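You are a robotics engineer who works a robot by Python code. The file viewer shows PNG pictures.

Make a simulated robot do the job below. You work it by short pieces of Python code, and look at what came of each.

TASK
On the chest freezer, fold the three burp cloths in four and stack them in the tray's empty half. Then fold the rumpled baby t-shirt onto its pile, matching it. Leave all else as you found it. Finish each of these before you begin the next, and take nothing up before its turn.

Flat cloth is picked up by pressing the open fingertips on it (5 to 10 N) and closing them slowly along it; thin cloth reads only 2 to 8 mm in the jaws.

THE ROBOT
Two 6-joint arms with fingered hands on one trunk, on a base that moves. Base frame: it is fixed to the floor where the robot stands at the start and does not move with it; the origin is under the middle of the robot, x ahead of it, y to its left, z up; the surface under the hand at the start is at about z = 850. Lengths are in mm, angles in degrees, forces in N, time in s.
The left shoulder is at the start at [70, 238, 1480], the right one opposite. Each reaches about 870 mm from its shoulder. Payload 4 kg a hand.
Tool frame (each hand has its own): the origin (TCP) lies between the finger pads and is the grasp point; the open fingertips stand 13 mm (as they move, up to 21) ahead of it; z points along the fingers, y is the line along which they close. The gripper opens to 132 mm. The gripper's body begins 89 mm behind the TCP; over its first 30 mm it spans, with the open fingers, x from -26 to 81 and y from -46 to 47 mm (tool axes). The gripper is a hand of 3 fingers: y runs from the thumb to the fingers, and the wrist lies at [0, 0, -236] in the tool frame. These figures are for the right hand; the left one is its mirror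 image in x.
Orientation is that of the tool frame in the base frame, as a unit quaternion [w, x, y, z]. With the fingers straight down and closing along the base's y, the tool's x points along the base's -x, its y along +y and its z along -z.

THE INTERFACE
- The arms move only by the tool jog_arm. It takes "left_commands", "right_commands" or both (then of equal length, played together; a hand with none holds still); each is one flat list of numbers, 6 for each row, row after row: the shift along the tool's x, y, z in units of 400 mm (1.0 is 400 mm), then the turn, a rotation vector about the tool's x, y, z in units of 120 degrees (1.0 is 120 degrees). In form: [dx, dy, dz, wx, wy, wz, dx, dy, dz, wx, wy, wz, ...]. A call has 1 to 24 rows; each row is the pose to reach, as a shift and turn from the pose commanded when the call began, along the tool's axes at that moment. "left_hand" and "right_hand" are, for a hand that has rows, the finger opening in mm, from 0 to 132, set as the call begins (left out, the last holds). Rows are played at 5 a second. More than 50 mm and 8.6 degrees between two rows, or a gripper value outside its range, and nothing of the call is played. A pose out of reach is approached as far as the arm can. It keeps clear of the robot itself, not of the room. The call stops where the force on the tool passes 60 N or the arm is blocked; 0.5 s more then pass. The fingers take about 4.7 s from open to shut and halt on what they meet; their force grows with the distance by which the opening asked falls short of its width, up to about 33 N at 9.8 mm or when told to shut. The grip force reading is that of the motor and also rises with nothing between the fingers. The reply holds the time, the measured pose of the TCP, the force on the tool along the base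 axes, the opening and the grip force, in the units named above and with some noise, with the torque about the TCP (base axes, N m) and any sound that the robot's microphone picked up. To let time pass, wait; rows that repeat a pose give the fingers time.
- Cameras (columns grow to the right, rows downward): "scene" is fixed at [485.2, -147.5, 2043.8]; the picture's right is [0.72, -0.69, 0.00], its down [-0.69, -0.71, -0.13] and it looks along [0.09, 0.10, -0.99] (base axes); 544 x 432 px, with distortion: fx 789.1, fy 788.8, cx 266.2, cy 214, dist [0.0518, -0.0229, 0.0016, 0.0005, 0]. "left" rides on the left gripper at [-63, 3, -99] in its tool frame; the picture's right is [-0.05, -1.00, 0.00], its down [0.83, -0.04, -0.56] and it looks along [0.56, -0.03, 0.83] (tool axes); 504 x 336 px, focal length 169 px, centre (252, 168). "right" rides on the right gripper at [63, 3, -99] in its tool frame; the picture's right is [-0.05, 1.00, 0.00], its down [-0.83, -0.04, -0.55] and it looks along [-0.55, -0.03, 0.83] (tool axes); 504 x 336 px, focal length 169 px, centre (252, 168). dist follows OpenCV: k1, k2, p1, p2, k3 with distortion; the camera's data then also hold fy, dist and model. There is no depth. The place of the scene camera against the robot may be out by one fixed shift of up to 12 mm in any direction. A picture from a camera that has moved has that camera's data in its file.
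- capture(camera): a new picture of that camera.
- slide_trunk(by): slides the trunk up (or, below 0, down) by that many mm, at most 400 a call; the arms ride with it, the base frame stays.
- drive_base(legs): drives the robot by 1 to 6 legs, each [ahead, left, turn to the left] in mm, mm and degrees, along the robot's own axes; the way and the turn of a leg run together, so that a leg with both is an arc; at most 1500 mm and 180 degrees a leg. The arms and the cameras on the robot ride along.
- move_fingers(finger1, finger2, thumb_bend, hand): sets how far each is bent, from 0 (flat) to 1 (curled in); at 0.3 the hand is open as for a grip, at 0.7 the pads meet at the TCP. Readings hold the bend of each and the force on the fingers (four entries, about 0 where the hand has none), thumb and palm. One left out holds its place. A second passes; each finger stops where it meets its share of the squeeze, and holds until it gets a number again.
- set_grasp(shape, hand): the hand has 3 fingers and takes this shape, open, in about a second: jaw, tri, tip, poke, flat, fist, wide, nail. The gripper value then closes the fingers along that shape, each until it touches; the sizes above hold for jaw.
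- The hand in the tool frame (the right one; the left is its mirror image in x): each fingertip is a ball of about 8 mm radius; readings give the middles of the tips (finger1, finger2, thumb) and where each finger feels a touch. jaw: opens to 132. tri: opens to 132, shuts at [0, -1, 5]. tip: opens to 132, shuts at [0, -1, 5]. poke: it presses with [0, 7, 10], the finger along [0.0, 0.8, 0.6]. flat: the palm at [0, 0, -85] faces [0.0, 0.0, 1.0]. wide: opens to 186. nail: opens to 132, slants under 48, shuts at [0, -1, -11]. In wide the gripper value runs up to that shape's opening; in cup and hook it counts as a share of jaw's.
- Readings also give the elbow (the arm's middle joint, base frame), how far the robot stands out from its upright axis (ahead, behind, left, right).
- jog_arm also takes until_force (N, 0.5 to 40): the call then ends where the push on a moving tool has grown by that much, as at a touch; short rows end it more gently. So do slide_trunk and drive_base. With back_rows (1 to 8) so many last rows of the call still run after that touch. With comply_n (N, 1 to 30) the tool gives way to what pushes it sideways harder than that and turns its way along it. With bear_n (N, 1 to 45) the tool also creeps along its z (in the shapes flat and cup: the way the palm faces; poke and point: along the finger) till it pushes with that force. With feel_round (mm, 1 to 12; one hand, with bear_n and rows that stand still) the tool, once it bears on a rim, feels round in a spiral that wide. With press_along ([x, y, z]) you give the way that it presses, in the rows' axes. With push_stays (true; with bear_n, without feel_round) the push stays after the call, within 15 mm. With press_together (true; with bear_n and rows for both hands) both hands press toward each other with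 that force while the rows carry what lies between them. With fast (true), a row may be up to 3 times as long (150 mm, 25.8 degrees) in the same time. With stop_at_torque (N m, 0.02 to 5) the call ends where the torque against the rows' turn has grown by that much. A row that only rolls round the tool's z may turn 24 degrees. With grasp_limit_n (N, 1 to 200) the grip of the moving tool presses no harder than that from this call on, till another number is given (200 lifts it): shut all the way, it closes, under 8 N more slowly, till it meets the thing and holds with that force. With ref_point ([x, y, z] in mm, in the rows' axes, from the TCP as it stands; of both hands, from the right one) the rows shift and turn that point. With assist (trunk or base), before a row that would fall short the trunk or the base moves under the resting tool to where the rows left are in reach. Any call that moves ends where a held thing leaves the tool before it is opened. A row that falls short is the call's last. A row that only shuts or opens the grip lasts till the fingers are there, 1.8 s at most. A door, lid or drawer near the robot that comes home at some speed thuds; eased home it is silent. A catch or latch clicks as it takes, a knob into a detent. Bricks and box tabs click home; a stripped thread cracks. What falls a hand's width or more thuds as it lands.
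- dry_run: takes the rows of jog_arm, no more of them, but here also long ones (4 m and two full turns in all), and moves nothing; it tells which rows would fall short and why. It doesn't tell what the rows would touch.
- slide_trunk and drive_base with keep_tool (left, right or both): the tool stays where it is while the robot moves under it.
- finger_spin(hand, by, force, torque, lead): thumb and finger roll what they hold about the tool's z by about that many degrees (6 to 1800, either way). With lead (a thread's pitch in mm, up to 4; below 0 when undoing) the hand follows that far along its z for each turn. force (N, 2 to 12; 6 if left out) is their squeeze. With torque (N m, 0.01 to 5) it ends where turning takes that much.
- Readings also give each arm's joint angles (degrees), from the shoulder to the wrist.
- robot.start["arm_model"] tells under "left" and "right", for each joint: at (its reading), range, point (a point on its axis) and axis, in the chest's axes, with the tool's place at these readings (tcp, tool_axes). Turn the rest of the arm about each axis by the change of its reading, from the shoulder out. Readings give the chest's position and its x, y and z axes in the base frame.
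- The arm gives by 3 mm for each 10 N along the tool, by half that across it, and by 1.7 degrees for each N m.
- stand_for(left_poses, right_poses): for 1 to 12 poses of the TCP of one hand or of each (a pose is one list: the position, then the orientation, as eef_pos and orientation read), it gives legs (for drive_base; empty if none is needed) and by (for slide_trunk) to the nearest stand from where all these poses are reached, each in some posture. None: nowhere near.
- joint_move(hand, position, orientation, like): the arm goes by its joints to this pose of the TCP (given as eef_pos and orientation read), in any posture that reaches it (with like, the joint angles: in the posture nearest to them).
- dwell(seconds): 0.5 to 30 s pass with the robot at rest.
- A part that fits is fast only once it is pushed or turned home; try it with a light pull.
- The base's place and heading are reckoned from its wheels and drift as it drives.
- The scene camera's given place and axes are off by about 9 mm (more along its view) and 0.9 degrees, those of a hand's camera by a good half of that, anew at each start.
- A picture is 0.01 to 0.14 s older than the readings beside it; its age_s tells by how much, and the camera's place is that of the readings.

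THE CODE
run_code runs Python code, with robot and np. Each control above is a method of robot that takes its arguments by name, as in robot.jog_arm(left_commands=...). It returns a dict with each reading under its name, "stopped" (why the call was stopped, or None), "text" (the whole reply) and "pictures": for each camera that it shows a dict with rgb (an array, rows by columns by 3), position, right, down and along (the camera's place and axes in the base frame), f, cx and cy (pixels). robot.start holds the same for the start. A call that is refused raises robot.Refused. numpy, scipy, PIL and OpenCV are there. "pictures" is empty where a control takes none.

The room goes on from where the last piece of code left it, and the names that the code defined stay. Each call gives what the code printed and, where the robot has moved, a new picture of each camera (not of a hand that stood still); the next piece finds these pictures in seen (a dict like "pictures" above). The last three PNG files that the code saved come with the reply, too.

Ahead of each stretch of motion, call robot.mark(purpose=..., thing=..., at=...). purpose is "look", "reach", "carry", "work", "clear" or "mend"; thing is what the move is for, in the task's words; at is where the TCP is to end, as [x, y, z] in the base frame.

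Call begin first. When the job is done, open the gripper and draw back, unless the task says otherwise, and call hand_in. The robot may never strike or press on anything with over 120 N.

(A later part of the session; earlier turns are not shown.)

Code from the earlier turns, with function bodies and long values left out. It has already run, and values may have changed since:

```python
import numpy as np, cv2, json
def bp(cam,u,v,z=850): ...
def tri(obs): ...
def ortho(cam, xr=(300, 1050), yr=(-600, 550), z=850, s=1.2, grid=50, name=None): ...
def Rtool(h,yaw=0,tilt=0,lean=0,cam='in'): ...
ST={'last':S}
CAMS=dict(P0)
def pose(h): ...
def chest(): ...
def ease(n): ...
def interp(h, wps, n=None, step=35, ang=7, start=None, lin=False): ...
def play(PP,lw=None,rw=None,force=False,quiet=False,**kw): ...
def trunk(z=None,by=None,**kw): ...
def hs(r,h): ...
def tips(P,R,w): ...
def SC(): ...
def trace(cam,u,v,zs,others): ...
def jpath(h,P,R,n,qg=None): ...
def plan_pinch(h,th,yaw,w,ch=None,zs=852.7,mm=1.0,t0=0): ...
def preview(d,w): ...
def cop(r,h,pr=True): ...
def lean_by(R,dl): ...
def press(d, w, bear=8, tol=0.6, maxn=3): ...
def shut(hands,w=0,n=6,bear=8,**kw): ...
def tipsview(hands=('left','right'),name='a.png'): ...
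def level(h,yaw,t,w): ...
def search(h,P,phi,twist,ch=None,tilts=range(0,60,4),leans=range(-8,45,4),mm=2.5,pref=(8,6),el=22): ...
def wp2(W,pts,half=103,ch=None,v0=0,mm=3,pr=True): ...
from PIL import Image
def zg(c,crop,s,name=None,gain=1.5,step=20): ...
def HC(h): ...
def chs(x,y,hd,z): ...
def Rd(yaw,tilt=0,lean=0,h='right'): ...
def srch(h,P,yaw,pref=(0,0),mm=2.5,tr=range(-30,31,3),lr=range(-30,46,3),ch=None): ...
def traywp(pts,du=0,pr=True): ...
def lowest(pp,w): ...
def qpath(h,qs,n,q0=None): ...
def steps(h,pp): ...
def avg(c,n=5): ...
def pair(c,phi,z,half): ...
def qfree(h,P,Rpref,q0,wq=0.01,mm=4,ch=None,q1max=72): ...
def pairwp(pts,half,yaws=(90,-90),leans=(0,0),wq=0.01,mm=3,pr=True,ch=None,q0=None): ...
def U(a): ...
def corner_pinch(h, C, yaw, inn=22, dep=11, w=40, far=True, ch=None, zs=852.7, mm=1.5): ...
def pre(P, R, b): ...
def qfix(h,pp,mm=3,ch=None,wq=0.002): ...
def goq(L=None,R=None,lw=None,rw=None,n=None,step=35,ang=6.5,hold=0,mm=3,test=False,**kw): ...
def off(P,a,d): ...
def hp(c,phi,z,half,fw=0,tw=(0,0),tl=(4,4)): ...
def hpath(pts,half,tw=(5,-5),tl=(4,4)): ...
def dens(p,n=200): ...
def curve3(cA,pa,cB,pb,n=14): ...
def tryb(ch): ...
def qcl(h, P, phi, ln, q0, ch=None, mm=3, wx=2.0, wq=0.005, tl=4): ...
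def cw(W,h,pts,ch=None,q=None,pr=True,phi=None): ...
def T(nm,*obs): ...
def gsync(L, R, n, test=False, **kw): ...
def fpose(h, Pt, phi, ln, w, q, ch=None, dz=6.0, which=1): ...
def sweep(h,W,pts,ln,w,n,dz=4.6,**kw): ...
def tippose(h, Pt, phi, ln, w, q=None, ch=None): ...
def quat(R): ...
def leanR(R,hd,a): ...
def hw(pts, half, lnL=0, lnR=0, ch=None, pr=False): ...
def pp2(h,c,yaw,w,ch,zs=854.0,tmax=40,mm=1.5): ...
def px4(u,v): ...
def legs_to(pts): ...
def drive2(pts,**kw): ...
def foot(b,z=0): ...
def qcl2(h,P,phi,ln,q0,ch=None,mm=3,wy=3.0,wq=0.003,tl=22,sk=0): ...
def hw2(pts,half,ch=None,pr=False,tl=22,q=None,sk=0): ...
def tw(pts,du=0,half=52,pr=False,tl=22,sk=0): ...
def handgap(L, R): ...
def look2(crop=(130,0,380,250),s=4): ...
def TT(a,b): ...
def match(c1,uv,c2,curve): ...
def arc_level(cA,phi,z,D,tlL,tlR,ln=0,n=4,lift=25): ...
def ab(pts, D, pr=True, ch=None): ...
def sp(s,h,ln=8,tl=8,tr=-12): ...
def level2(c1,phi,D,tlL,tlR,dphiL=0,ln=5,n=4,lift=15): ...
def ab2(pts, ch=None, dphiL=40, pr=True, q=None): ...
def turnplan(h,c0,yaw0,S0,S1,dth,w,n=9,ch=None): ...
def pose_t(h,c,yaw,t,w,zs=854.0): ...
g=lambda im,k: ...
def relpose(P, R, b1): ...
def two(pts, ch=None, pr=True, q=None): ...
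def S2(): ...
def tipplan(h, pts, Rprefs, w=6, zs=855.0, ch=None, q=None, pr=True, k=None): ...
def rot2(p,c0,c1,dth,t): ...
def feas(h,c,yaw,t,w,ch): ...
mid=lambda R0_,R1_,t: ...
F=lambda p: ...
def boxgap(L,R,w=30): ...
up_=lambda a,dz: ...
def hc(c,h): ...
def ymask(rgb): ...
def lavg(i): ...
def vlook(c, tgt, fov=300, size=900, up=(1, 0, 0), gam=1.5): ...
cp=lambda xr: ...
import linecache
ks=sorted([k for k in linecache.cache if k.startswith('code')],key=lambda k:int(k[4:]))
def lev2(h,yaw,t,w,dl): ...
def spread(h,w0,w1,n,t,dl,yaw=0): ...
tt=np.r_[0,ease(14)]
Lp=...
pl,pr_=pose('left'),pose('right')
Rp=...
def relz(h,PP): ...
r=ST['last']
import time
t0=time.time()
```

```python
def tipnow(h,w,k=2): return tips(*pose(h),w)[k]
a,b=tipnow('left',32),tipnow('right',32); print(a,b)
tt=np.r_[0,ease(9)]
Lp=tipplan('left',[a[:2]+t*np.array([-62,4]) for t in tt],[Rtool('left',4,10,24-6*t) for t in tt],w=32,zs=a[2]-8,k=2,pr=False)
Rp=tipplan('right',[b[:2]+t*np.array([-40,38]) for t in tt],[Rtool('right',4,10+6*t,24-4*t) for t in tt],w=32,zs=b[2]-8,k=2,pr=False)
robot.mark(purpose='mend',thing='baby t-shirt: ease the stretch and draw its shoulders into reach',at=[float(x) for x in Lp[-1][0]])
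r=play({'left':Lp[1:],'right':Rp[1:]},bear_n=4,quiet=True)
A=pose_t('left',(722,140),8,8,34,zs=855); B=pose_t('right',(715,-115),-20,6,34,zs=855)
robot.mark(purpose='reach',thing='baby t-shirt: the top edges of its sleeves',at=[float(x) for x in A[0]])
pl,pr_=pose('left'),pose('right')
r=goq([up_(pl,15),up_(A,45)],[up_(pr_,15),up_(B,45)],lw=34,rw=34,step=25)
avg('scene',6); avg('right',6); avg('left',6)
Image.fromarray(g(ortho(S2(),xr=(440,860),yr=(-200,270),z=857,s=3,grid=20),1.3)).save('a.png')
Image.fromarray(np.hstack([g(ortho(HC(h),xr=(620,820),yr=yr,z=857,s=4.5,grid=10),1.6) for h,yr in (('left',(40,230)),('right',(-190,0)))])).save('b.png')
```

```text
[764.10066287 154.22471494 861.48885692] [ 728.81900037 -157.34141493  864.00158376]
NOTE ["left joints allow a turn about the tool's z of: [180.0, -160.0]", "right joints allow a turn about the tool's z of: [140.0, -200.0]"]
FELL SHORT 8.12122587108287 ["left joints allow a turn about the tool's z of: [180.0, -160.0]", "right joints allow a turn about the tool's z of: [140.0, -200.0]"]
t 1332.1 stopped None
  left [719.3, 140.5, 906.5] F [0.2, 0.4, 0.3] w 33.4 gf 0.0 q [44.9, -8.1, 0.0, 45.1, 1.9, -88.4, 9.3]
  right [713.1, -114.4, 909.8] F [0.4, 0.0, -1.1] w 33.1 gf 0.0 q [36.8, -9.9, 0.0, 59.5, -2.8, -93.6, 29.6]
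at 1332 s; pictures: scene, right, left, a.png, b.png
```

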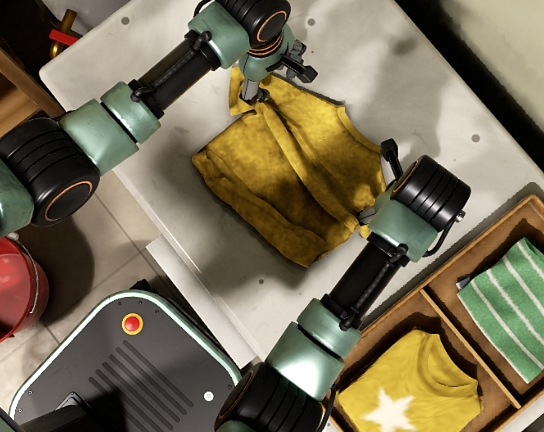

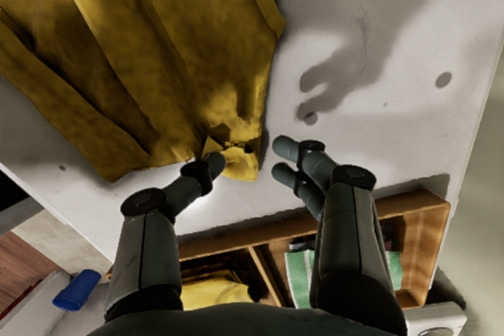

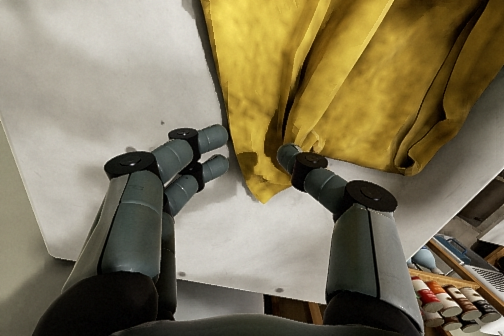

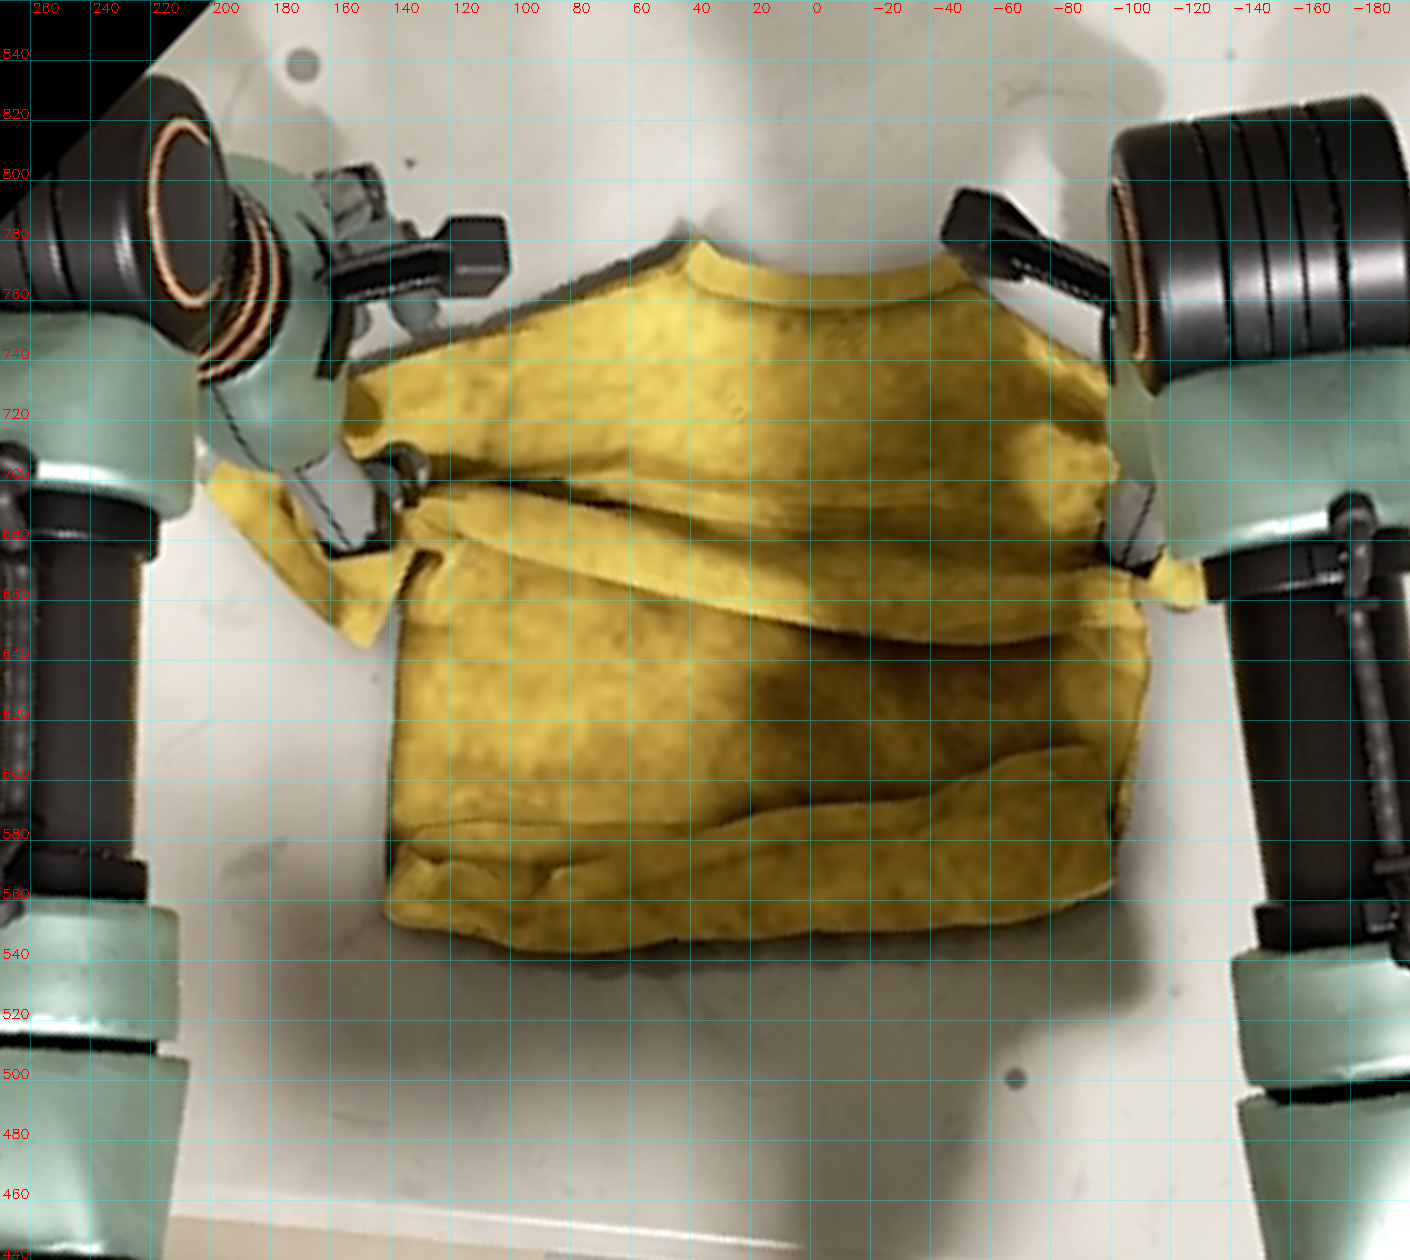

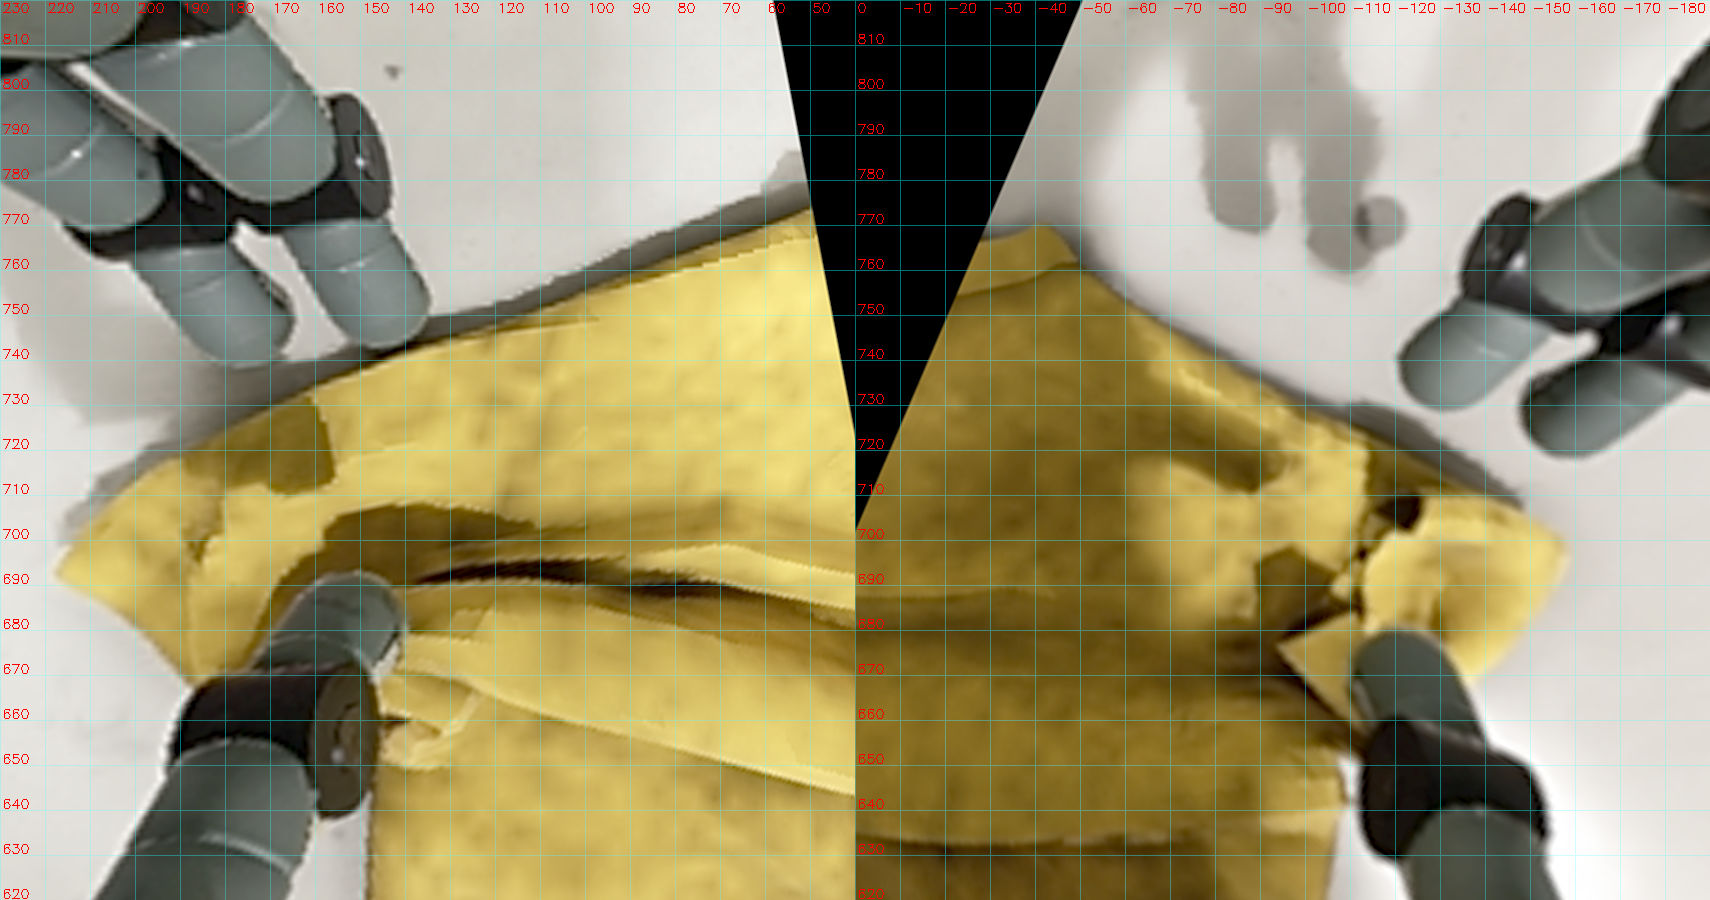

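```python
ch=chest(); W=26
PL,RL,t1=pp2('left',(710,161),18,W,ch,zs=854.5); PR,RR,t2=pp2('right',(712,-90),-26,W,ch,zs=854.5); print(t1,t2,tips(PL,RL,W).round(),tips(PR,RR,W).round())
robot.mark(purpose='reach',thing='baby t-shirt: the top edges of its sleeves',at=[float(x) for x in PL])
r=goq([(PL+[0,0,10],RL)],[(PR+[0,0,10],RR)],lw=W,rw=W,n=4,quiet=True)
ys=press({'left':(PL,RL),'right':(PR,RR)},W,bear=8)
look2((130,40,380,240),4)
```

```text
0 0 [[727. 179. 862.]
 [734. 156. 862.]
 [690. 154. 864.]] [[ 736.  -89.  862.]
 [ 726. -110.  862.]
 [ 693.  -81.  865.]]
   left cop -17.1 Fz -8.3 z 865.3 lean -0.5 w 25.5 ff [0.1, 0.1, 0.0, 0.1, 0.0, 0.0]
   right cop -9.4 Fz -9.6 z 865.7 lean -0.6 w 26.6 ff [0.0, 0.1, 0.1, 0.1, 0.0, 0.0]
   left cop 9.6 Fz -6.4 z 865.2 lean -1.5 w 27.4 ff [0.1, 0.0, 0.1, 0.0, 0.0, 0.0]
   right cop 8.1 Fz -10.7 z 866.5 lean -0.5 w 24.3 ff [0.0, 0.0, 0.0, 0.0, 0.0, 0.1]
at 1337 s; pictures: scene, right, left, a.png
```

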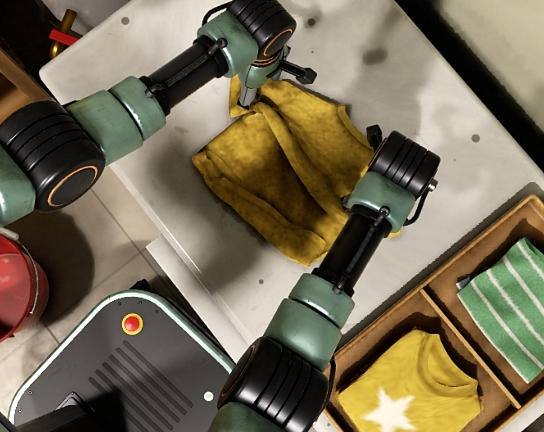

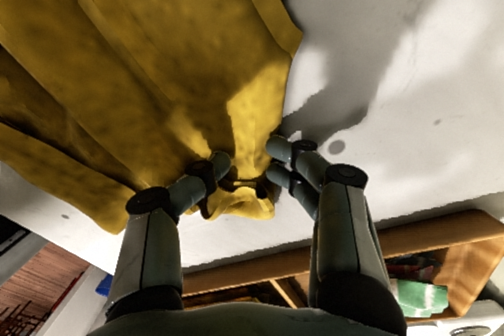

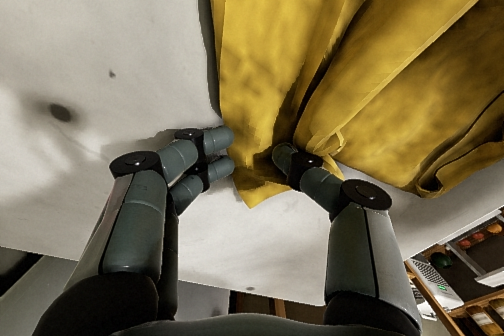

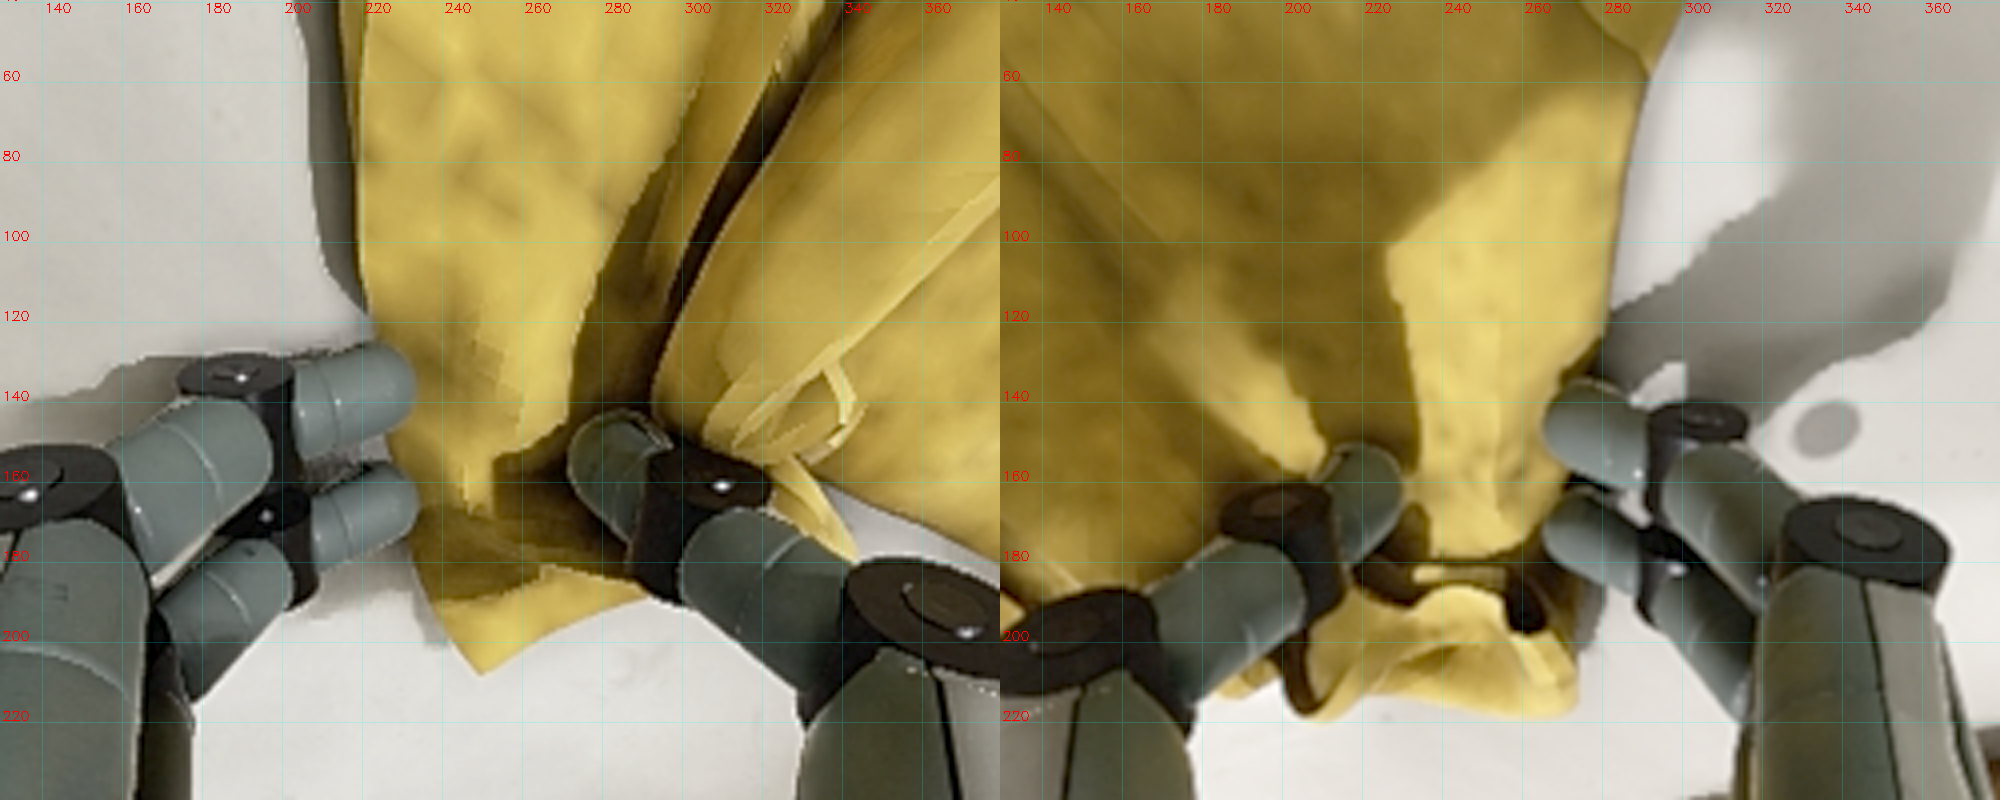

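```python
robot.mark(purpose='work',thing='baby t-shirt: pinch its shoulders',at=[float(x) for x in PL])
r=shut(['left','right'],0,9,bear=8,grasp_limit_n=20)
look2((130,40,380,240),4)
```

```text
[] 1340.7
left [712.4, 160.4, 865.5] F [0.6, 0.1, 8.3] w 0.0 gf 20.6 ff [0.0, 1.3, 0.0, 0.0, 0.0, 0.1] tips [[-11.9, 3.4, 4.9], [12.1, 3.1, 5.9], [0.1, -12.7, 4.1]] touch [None, [13.5, 0.4, 14.8], None]
right [713.4, -90.3, 866.6] F [1.4, 0.1, 7.5] w 0.0 gf 19.8 ff [0.0, 0.1, 0.0, 0.1, 0.1, 0.0] tips [[11.7, 5.8, 6.5], [-12.2, 4.5, 5.4], [0.9, -8.5, 4.2]] touch None
at 1342 s; pictures: scene, right, left, a.png
```

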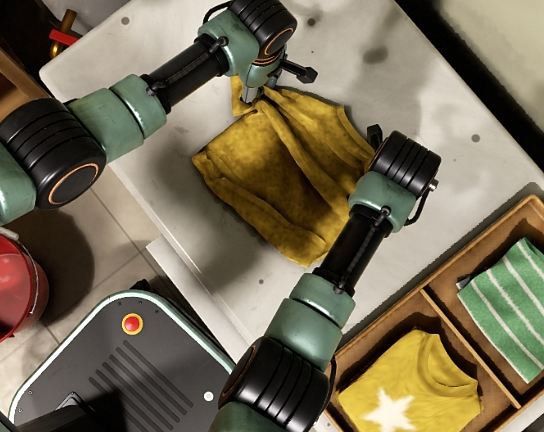

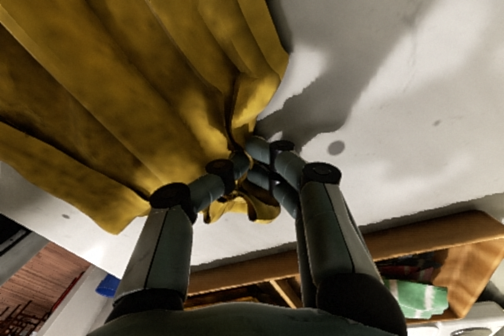

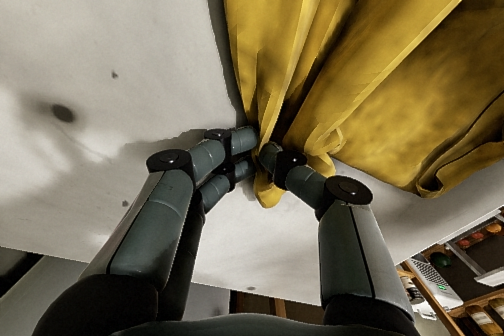

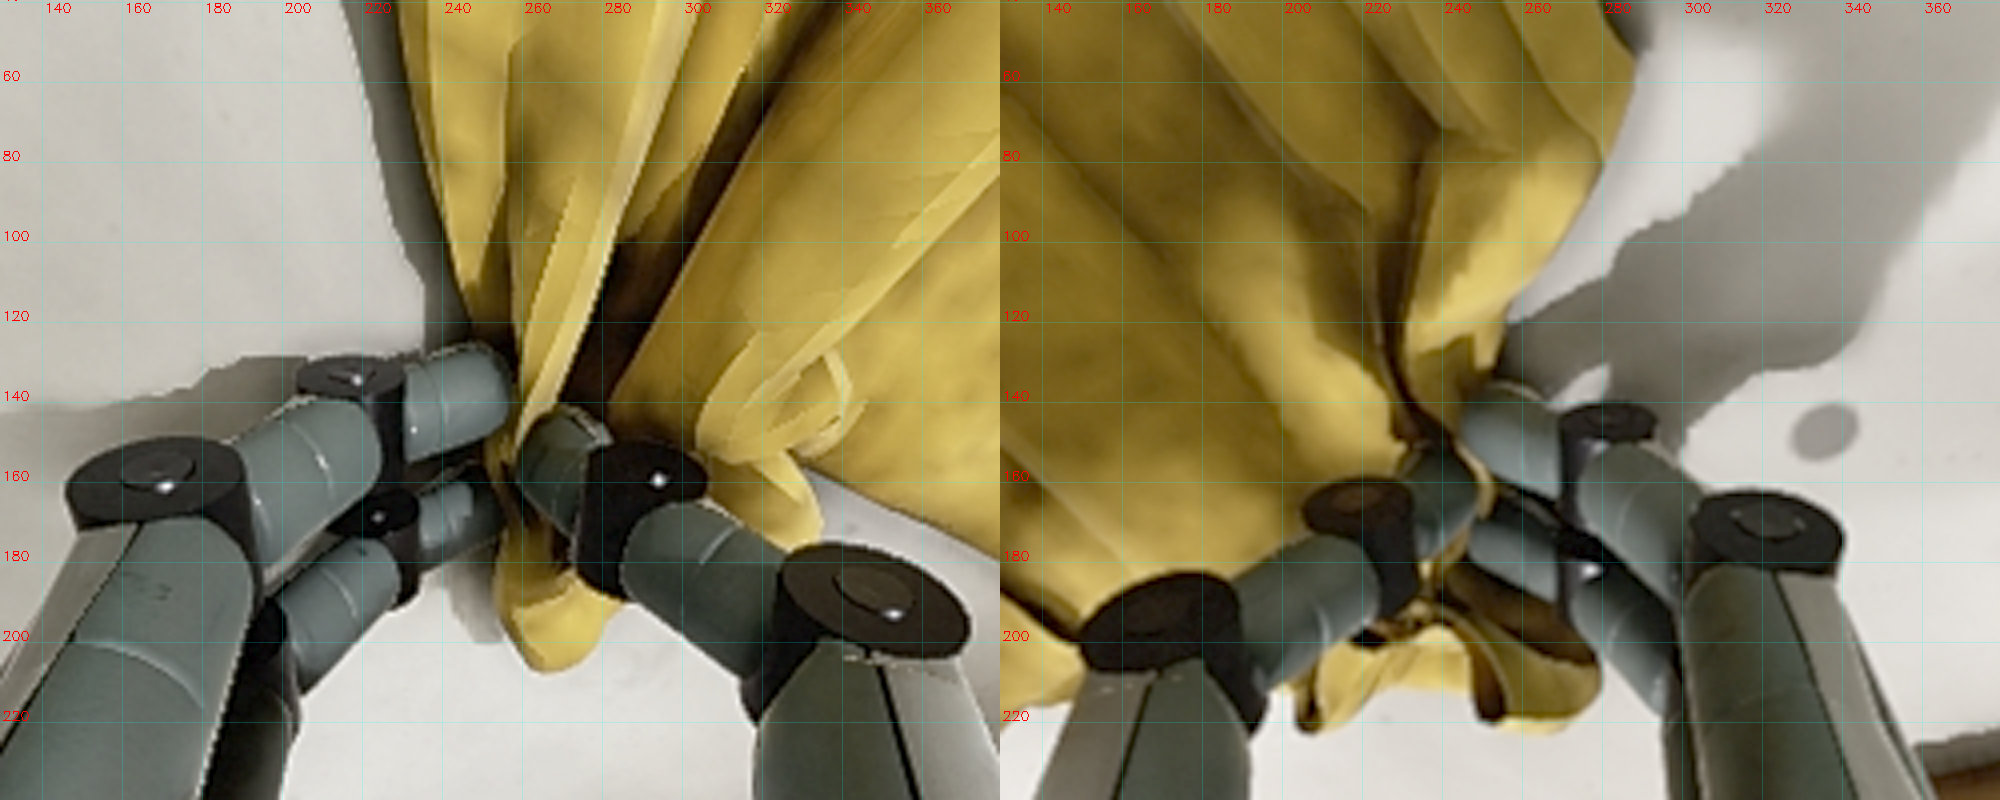

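```python
def way(h,pts,ch=None,q=None,pr=True):
    # pts: (P, yaw, tilt, lean)
    q=np.array(ST['last'][h+'_joint angles']) if q is None else q; out=[]
    for P,yw,t,l in pts:
        q,p,R_,e=qfree(h,np.array(P,float),Rtool(h,yw,t,l),q,ch=ch,mm=4); out.append((np.array(P,float),R_))
        if pr: print(h[0],p.round(),q.round().astype(int).tolist(),round(e),R_[:,2].round(2))
    return out
pl,pr_=pose('left'),pose('right')
L=[up_(pl,18)]+way('left',[((690,162,945),12,8,12),((620,164,1030),5,12,30)])
R=[up_(pr_,18)]+way('right',[((690,-86,960),-16,8,12),((620,-80,1052),-6,14,30)])
robot.mark(purpose='mend',thing='baby t-shirt: lift it so that the hem falls open',at=[560.,164.,1145.])
r=goq(L,R,step=20,quiet=True)
for h in ('left','right'): hs(r,h)
r=trunk(1490)
avg('scene',4); look2((0,0,504,336),2)
Image.fromarray(zg(CAMS['scene'],(120,0,480,330),3,None,1.2,40)).save('b.png')
```

```text
l [690. 162. 945.] [29, -9, 0, 77, -2, -94, 10] 1 [ 0.22 -0.1  -0.97]
l [ 620.  164. 1030.] [10, -6, 0, 116, 10, -97, 0] 4 [ 0.49 -0.23 -0.84]
r [690. -86. 960.] [32, -9, 0, 74, 8, -101, 24] 16 [ 0.05  0.29 -0.96]
r [ 620.  -80. 1052.] [9, -6, 0, 116, 28, -96, 9] 24 [ 0.38  0.58 -0.72]
left dev max 1 end 0 (np.float64(19.8), np.float64(4.8))
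right dev max 2 end 0 (np.float64(21.7), np.float64(6.8))
left [618.8, 163.2, 1026.5] F [0.5, -0.7, 0.1] w 0.0 gf 19.7 ff [0.0, 0.0, 0.0, 0.0, 0.1, 0.0] tips [[-11.9, 4.6, 5.5], [12.1, 3.1, 5.9], [-0.3, -11.6, 4.2]] touch None
right [619.6, -80.1, 1047.0] F [0.3, 0.8, -1.1] w 0.0 gf 20.0 ff [0.1, 0.0, 0.0, 0.0, 0.0, 0.0] tips [[11.0, 5.5, 5.6], [-12.2, 4.5, 5.4], [0.3, -7.2, 4.1]] touch None
chest [96.5, -30.3, 1490.0] None
at 1348 s; pictures: scene, right, left, b.png
```

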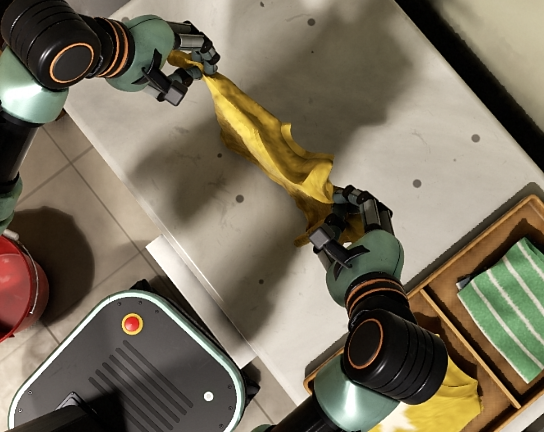

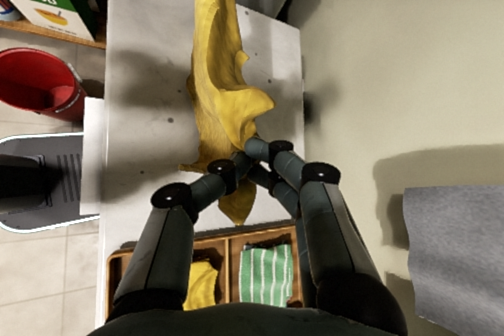

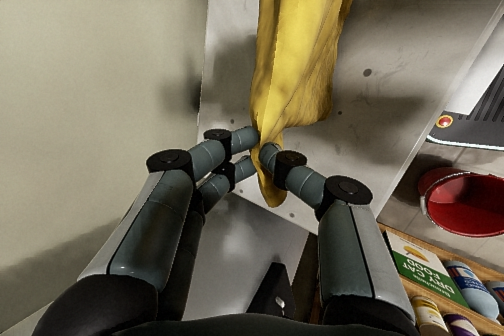

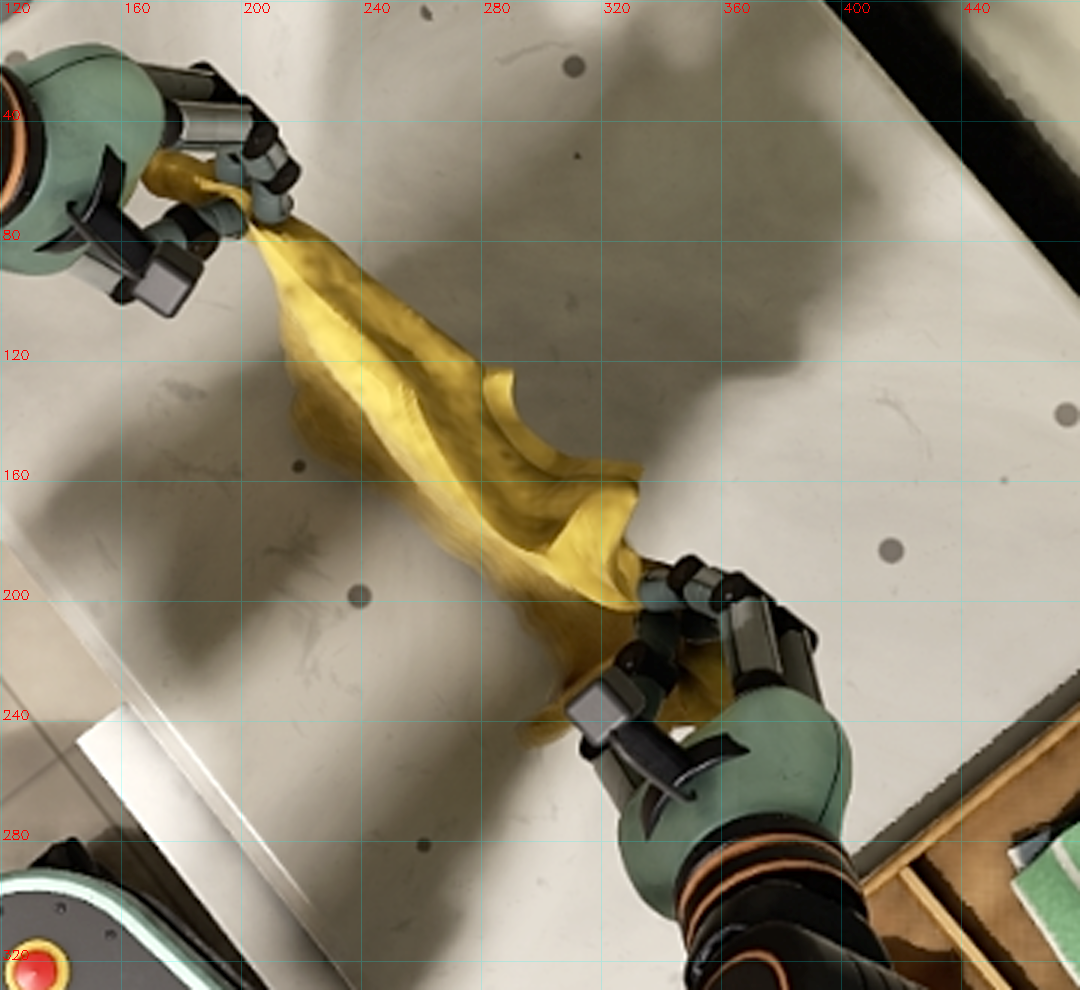

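```python
avg('left',8);avg('right',8);avg('scene',8)
print(pose('left')[0],pose('right')[0])
Image.fromarray(np.hstack([zg(CAMS['left'],(220,0,380,160),6,None,1.5),zg(CAMS['right'],(150,70,310,230),6,None,1.8)])).save('a.png')
Image.fromarray(zg(CAMS['scene'],(190,90,370,270),6,None,1.7,20)).save('b.png')
```

```text
[ 618.3  163.9 1141.3] [ 618.6  -80.2 1161. ]
at 1348 s; pictures: a.png, b.png
```

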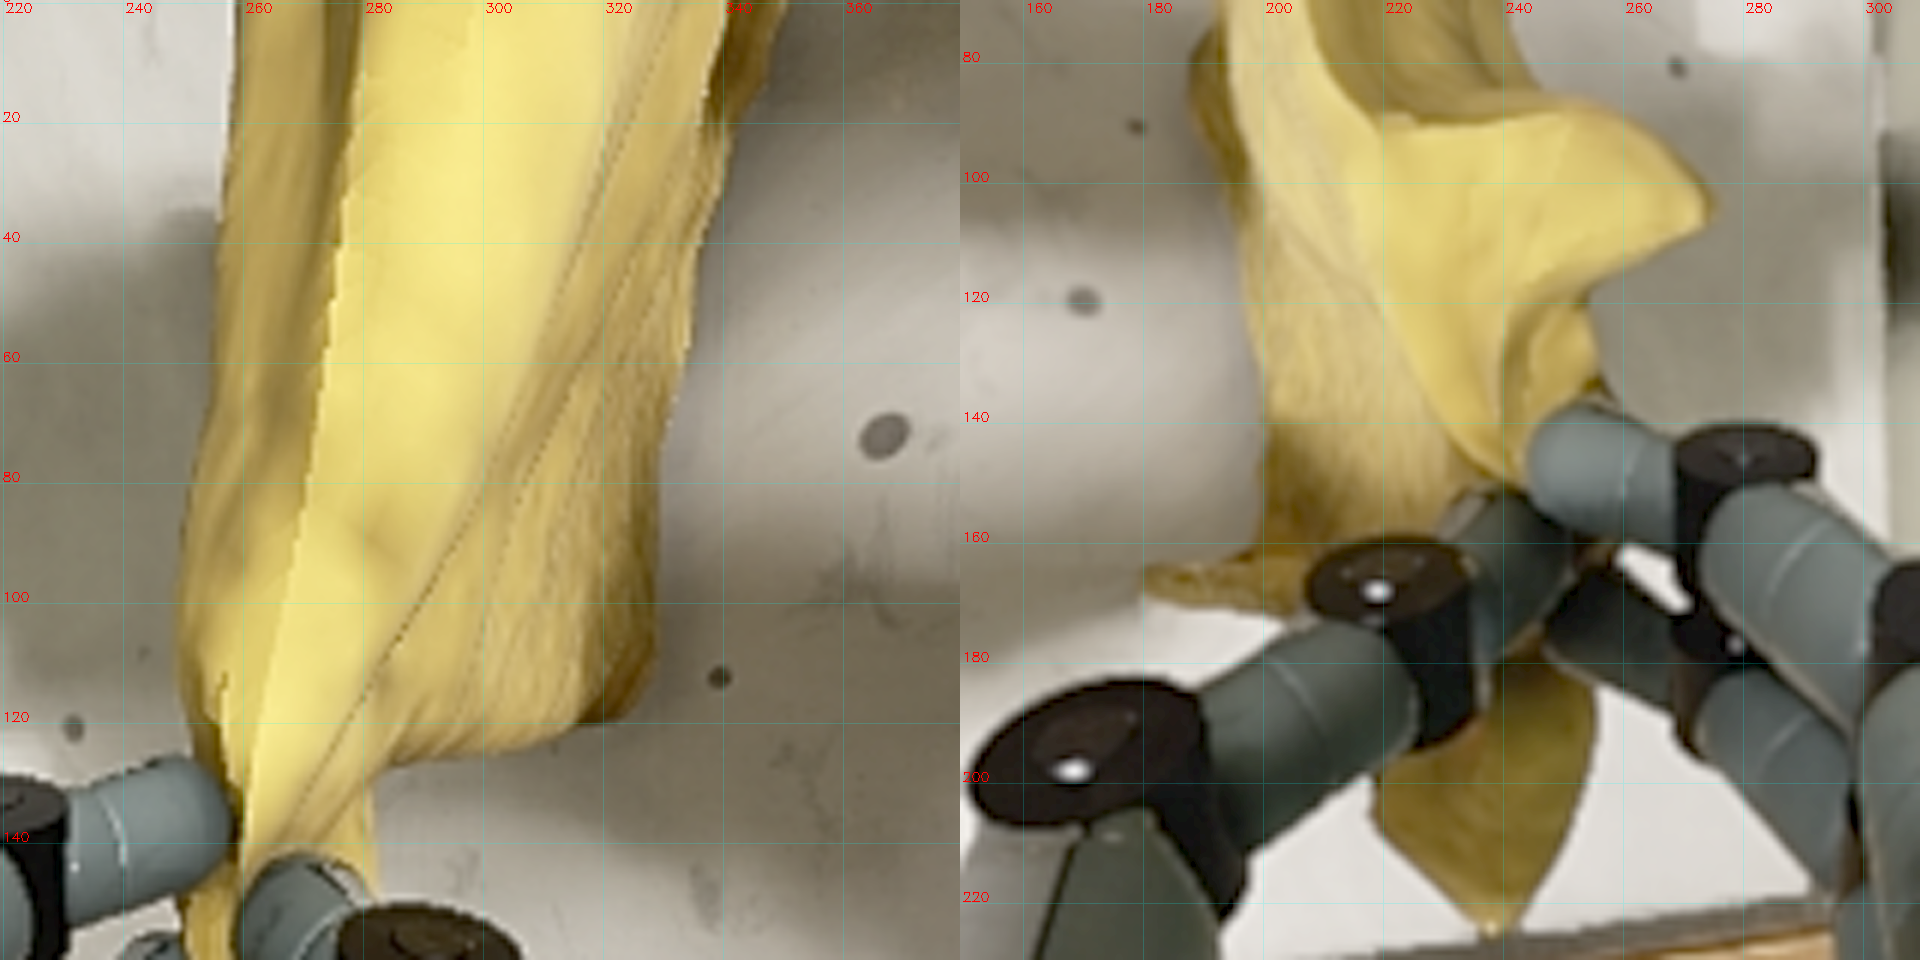

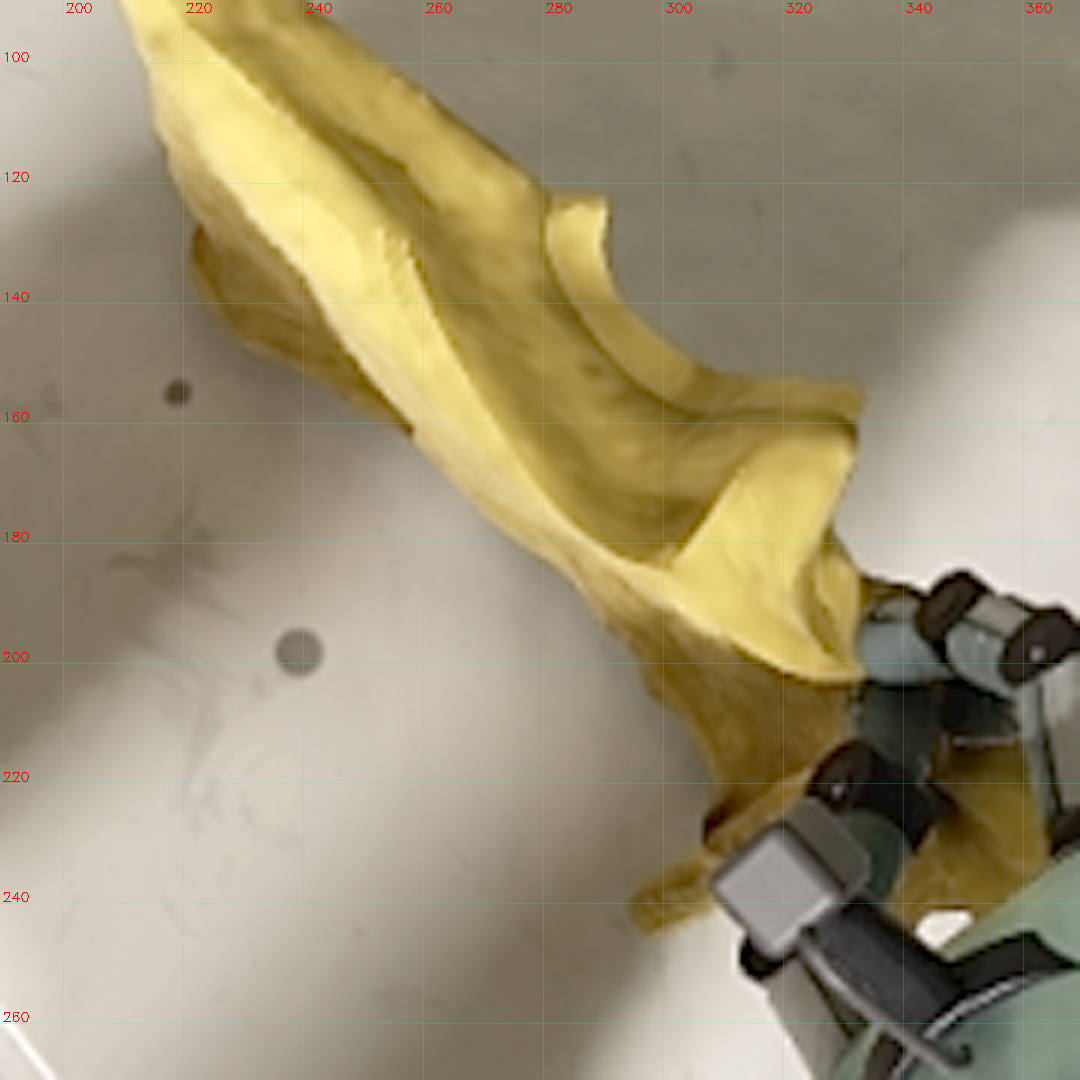

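```python
print(tri([(S2(),(295.5,242)),(HC('right'),(180.5,166))]) if False else '')
def tr2(c1,u1,c2,u2):
    a0=np.array(c1['position']);b0=np.array(c2['position']); a=bp(c1,*u1,z=800)-a0; b=bp(c2,*u2,z=800)-b0
    t=np.linalg.lstsq(np.c_[a,-b],b0-a0,rcond=None)[0]; p,q_=a0+a*t[0],b0+b*t[1]; return ((p+q_)/2).round(),round(np.linalg.norm(p-q_),1)
print('R hem',tr2(S2(),(295.5,242),HC('right'),(180.5,166)))
print('L hem',tr2(S2(),(222.5,130),HC('left'),(324,117)))
print('collar R',tr2(S2(),(333,156),HC('right'),(275,103)))
print('cuff R',bp(HC('right'),238,225,z=1100))
for z in (851,870,890): print(z,bp(S2(),295.5,242,z).round(),bp(HC('right'),180.5,166,z).round(),'|',bp(S2(),222.5,130,z).round(),bp(HC('left'),324,117,z).round())
```

```text
R hem (array([578., -60., 883.]), np.float64(7.8))
L hem (array([615., 141., 851.]), np.float64(10.0))
collar R (array([ 650.,  -33., 1156.]), np.float64(3.6))
cuff R [ 624.8143822  -138.15120508 1100.        ]
851 [580. -62. 851.] [580. -54. 851.] | [620. 141. 851.] [610. 142. 851.]
870 [578. -63. 870.] [580. -55. 870.] | [618. 137. 870.] [608. 141. 870.]
890 [576. -64. 890.] [580. -57. 890.] | [615. 133. 890.] [606. 141. 890.]
at 1348 s; pictures: none, as the robot has not moved
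```

```python
L=way('left',[((570,156,1172),3,14,40),((500,146,1176),0,16,50),((452,141,1172),0,16,56),((470,141,1152),0,16,52),((510,141,1120),0,16,45),((560,141,1075),0,14,38)])
R=way('right',[((570,-90,1184),-4,24,40),((500,-102,1188),-4,24,50),((442,-107,1184),-4,24,56),((460,-107,1164),-4,24,52),((500,-107,1132),-4,24,45),((555,-107,1087),-4,22,38)])
PP=goq(L,R,step=18,test=True); print(len(PP['left']))
```

```text
l [ 570.  156. 1172.] [-3, -6, 0, 132, 13, -91, -5] 3 [ 0.62 -0.26 -0.74]
l [ 500.  146. 1176.] [-24, 21, 0, 140, 43, -60, -2] 13 [ 0.68 -0.49 -0.55]
l [ 452.  141. 1172.] [-47, 13, 0, 140, 55, -28, -34] 17 [ 0.86 -0.43 -0.29]
l [ 470.  141. 1152.] [-40, 8, 0, 140, 40, -43, -21] 12 [ 0.81 -0.4  -0.43]
l [ 510.  141. 1120.] [-24, -6, 0, 136, 20, -70, -16] 2 [ 0.68 -0.31 -0.66]
l [ 560.  141. 1075.] [-11, -6, 0, 121, 17, -75, -13] 4 [ 0.59 -0.3  -0.75]
r [ 570.  -90. 1184.] [-6, -6, 0, 132, 29, -88, 0] 15 [ 0.51  0.59 -0.63]
r [ 500. -102. 1188.] [-37, -6, 0, 140, 48, -49, -29] 21 [ 0.75  0.59 -0.3 ]
r [ 442. -107. 1184.] [-53, -6, 0, 140, 72, -38, -58] 23 [ 0.78  0.59 -0.19]
r [ 460. -107. 1164.] [-47, -6, 0, 140, 55, -43, -40] 19 [ 0.75  0.58 -0.31]
r [ 500. -107. 1132.] [-29, -6, 0, 137, 32, -67, -14] 13 [ 0.6   0.55 -0.57]
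r [ 555. -107. 1087.] [-16, -6, 0, 124, 26, -72, -7] 11 [ 0.54  0.51 -0.67]
left dev max 3 end 0 (np.float64(23.1), np.float64(8.4))
21
at 1348 s; pictures: none, as the robot has not moved
```

```python
for z in (1375,1300):
    ch=chs(93,-30.5,4.2,z); print(z)
    way('left',[((780,150,885),0,12,20),((815,150,885),0,12,25),((840,150,885),0,12,25)],ch=ch)
    way('right',[((800,-105,885),0,12,20),((840,-105,885),0,12,25),((860,-105,885),0,12,25)],ch=ch)
print('two-hand left fold')
for b in ((93,-30,4.2),(95,-20,12),(85,-20,18)):
  for z in (1375,1300):
    ch=chs(*b,z); print(b,z,[[(yw,(lambda a:a and a[2])(pp2('right',c,yw,30,ch,zs=855,tmax=50))) for yw in (-30,0,30,60)] for c in ((505,115),(550,115))])
```

```text
1375
l [780. 150. 885.] [41, -5, 0, 44, 9, -64, -6] 2 [ 0.36 -0.2  -0.91]
l [815. 150. 885.] [49, -5, 0, 28, 11, -52, -8] 1 [ 0.44 -0.2  -0.88]
l [840. 150. 885.] [47, -6, 0, 28, 9, -40, -7] 12 [ 0.59 -0.16 -0.79]
r [ 800. -105.  885.] [40, -7, 0, 45, 5, -63, 4] 1 [ 0.36  0.21 -0.91]
r [ 840. -105.  885.] [49, -6, 0, 28, 6, -50, 3] 2 [ 0.44  0.21 -0.87]
r [ 860. -105.  885.] [47, -6, 0, 28, 5, -40, 3] 10 [ 0.56  0.21 -0.8 ]
1300
l [780. 150. 885.] [41, -6, 0, 58, 8, -79, -3] 1 [ 0.35 -0.21 -0.91]
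l [815. 150. 885.] [46, -6, 0, 48, 9, -70, -5] 0 [ 0.42 -0.21 -0.89]
l [840. 150. 885.] [54, -5, 0, 32, 10, -62, -6] 1 [ 0.42 -0.21 -0.88]
r [ 800. -105.  885.] [40, -8, 0, 60, 4, -78, 6] 1 [ 0.35  0.21 -0.91]
r [ 840. -105.  885.] [46, -7, 0, 48, 4, -68, 5] 0 [ 0.42  0.21 -0.88]
r [ 860. -105.  885.] [53, -6, 0, 36, 5, -62, 4] 0 [ 0.42  0.21 -0.88]
two-hand left fold
(93, -30, 4.2) 1375 [[(-30, None), (0, None), (30, None), (60, None)], [(-30, None), (0, None), (30, None), (60, None)]]
(93, -30, 4.2) 1300 [[(-30, None), (0, None), (30, None), (60, None)], [(-30, None), (0, None), (30, None), (60, None)]]
(95, -20, 12) 1375 [[(-30, None), (0, None), (30, None), (60, None)], [(-30, None), (0, None), (30, None), (60, None)]]
(95, -20, 12) 1300 [[(-30, None), (0, None), (30, None), (60, None)], [(-30, None), (0, None), (30, None), (60, None)]]
(85, -20, 18) 1375 [[(-30, None), (0, None), (30, 50), (60, 50)], [(-30, None), (0, None), (30, 44), (60, 38)]]
(85, -20, 18) 1300 [[(-30, None), (0, None), (30, None), (60, None)], [(-30, None), (0, None), (30, 46), (60, None)]]
at 1348 s; pictures: none, as the robot has not moved
```

```python
def best(h,c,ch,yaws,w=30,tmax=46):
    o=[(a[2],yw) for yw in yaws for a in [pp2(h,c,yw,w,ch,zs=855,tmax=tmax)] if a]
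    return min(o) if o else None
t0=time.time()
for b in ((93,-30,4.2),(100,-20,12)):
  for z in (1375,1310):
    ch=chs(*b,z); print(b,z)
    for x in (690,730,770): print('  ',x,[best('right',(x,y),ch,(20,40,60,80)) for y in (130,170)])
print(time.time()-t0)
```

```text
(93, -30, 4.2) 1375
   690 [None, None]
   730 [None, None]
   770 [None, None]
(93, -30, 4.2) 1310
   690 [None, None]
   730 [None, None]
   770 [None, None]
(100, -20, 12) 1375
   690 [(30, 20), None]
   730 [None, None]
   770 [None, None]
(100, -20, 12) 1310
   690 [(24, 40), (42, 20)]
   730 [(24, 20), None]
   770 [None, None]
44.89184498786926
at 1348 s; pictures: none, as the robot has not moved
```

```python
import re
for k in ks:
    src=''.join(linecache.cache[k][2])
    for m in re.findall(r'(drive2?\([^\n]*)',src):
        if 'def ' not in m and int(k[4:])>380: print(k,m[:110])
M=robot.start['arm_model']['right']
print([(j.get('range')) for j in M['joints']] if isinstance(M,dict) and 'joints' in M else M)
```

```text
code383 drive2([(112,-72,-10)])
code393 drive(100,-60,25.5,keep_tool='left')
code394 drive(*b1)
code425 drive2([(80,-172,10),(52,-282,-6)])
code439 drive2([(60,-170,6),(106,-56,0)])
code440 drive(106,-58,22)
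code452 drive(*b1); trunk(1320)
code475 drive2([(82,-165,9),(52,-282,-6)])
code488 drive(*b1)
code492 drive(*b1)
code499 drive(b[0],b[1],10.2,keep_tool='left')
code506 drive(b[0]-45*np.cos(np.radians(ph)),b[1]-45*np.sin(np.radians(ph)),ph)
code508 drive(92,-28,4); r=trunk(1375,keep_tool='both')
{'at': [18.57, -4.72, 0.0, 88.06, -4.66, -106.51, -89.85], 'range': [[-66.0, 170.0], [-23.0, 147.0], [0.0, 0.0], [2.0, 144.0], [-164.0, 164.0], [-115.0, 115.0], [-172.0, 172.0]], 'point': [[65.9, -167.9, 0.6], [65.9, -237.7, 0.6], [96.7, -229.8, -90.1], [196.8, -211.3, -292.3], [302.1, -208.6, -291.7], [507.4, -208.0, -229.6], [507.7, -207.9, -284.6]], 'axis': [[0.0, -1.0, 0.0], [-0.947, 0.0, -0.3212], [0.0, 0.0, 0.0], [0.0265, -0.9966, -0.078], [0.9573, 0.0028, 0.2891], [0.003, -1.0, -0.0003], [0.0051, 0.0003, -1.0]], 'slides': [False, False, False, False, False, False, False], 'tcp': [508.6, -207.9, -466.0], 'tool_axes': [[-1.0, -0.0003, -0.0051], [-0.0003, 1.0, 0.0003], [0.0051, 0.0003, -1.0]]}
at 1348 s; pictures: none, as the robot has not moved
```

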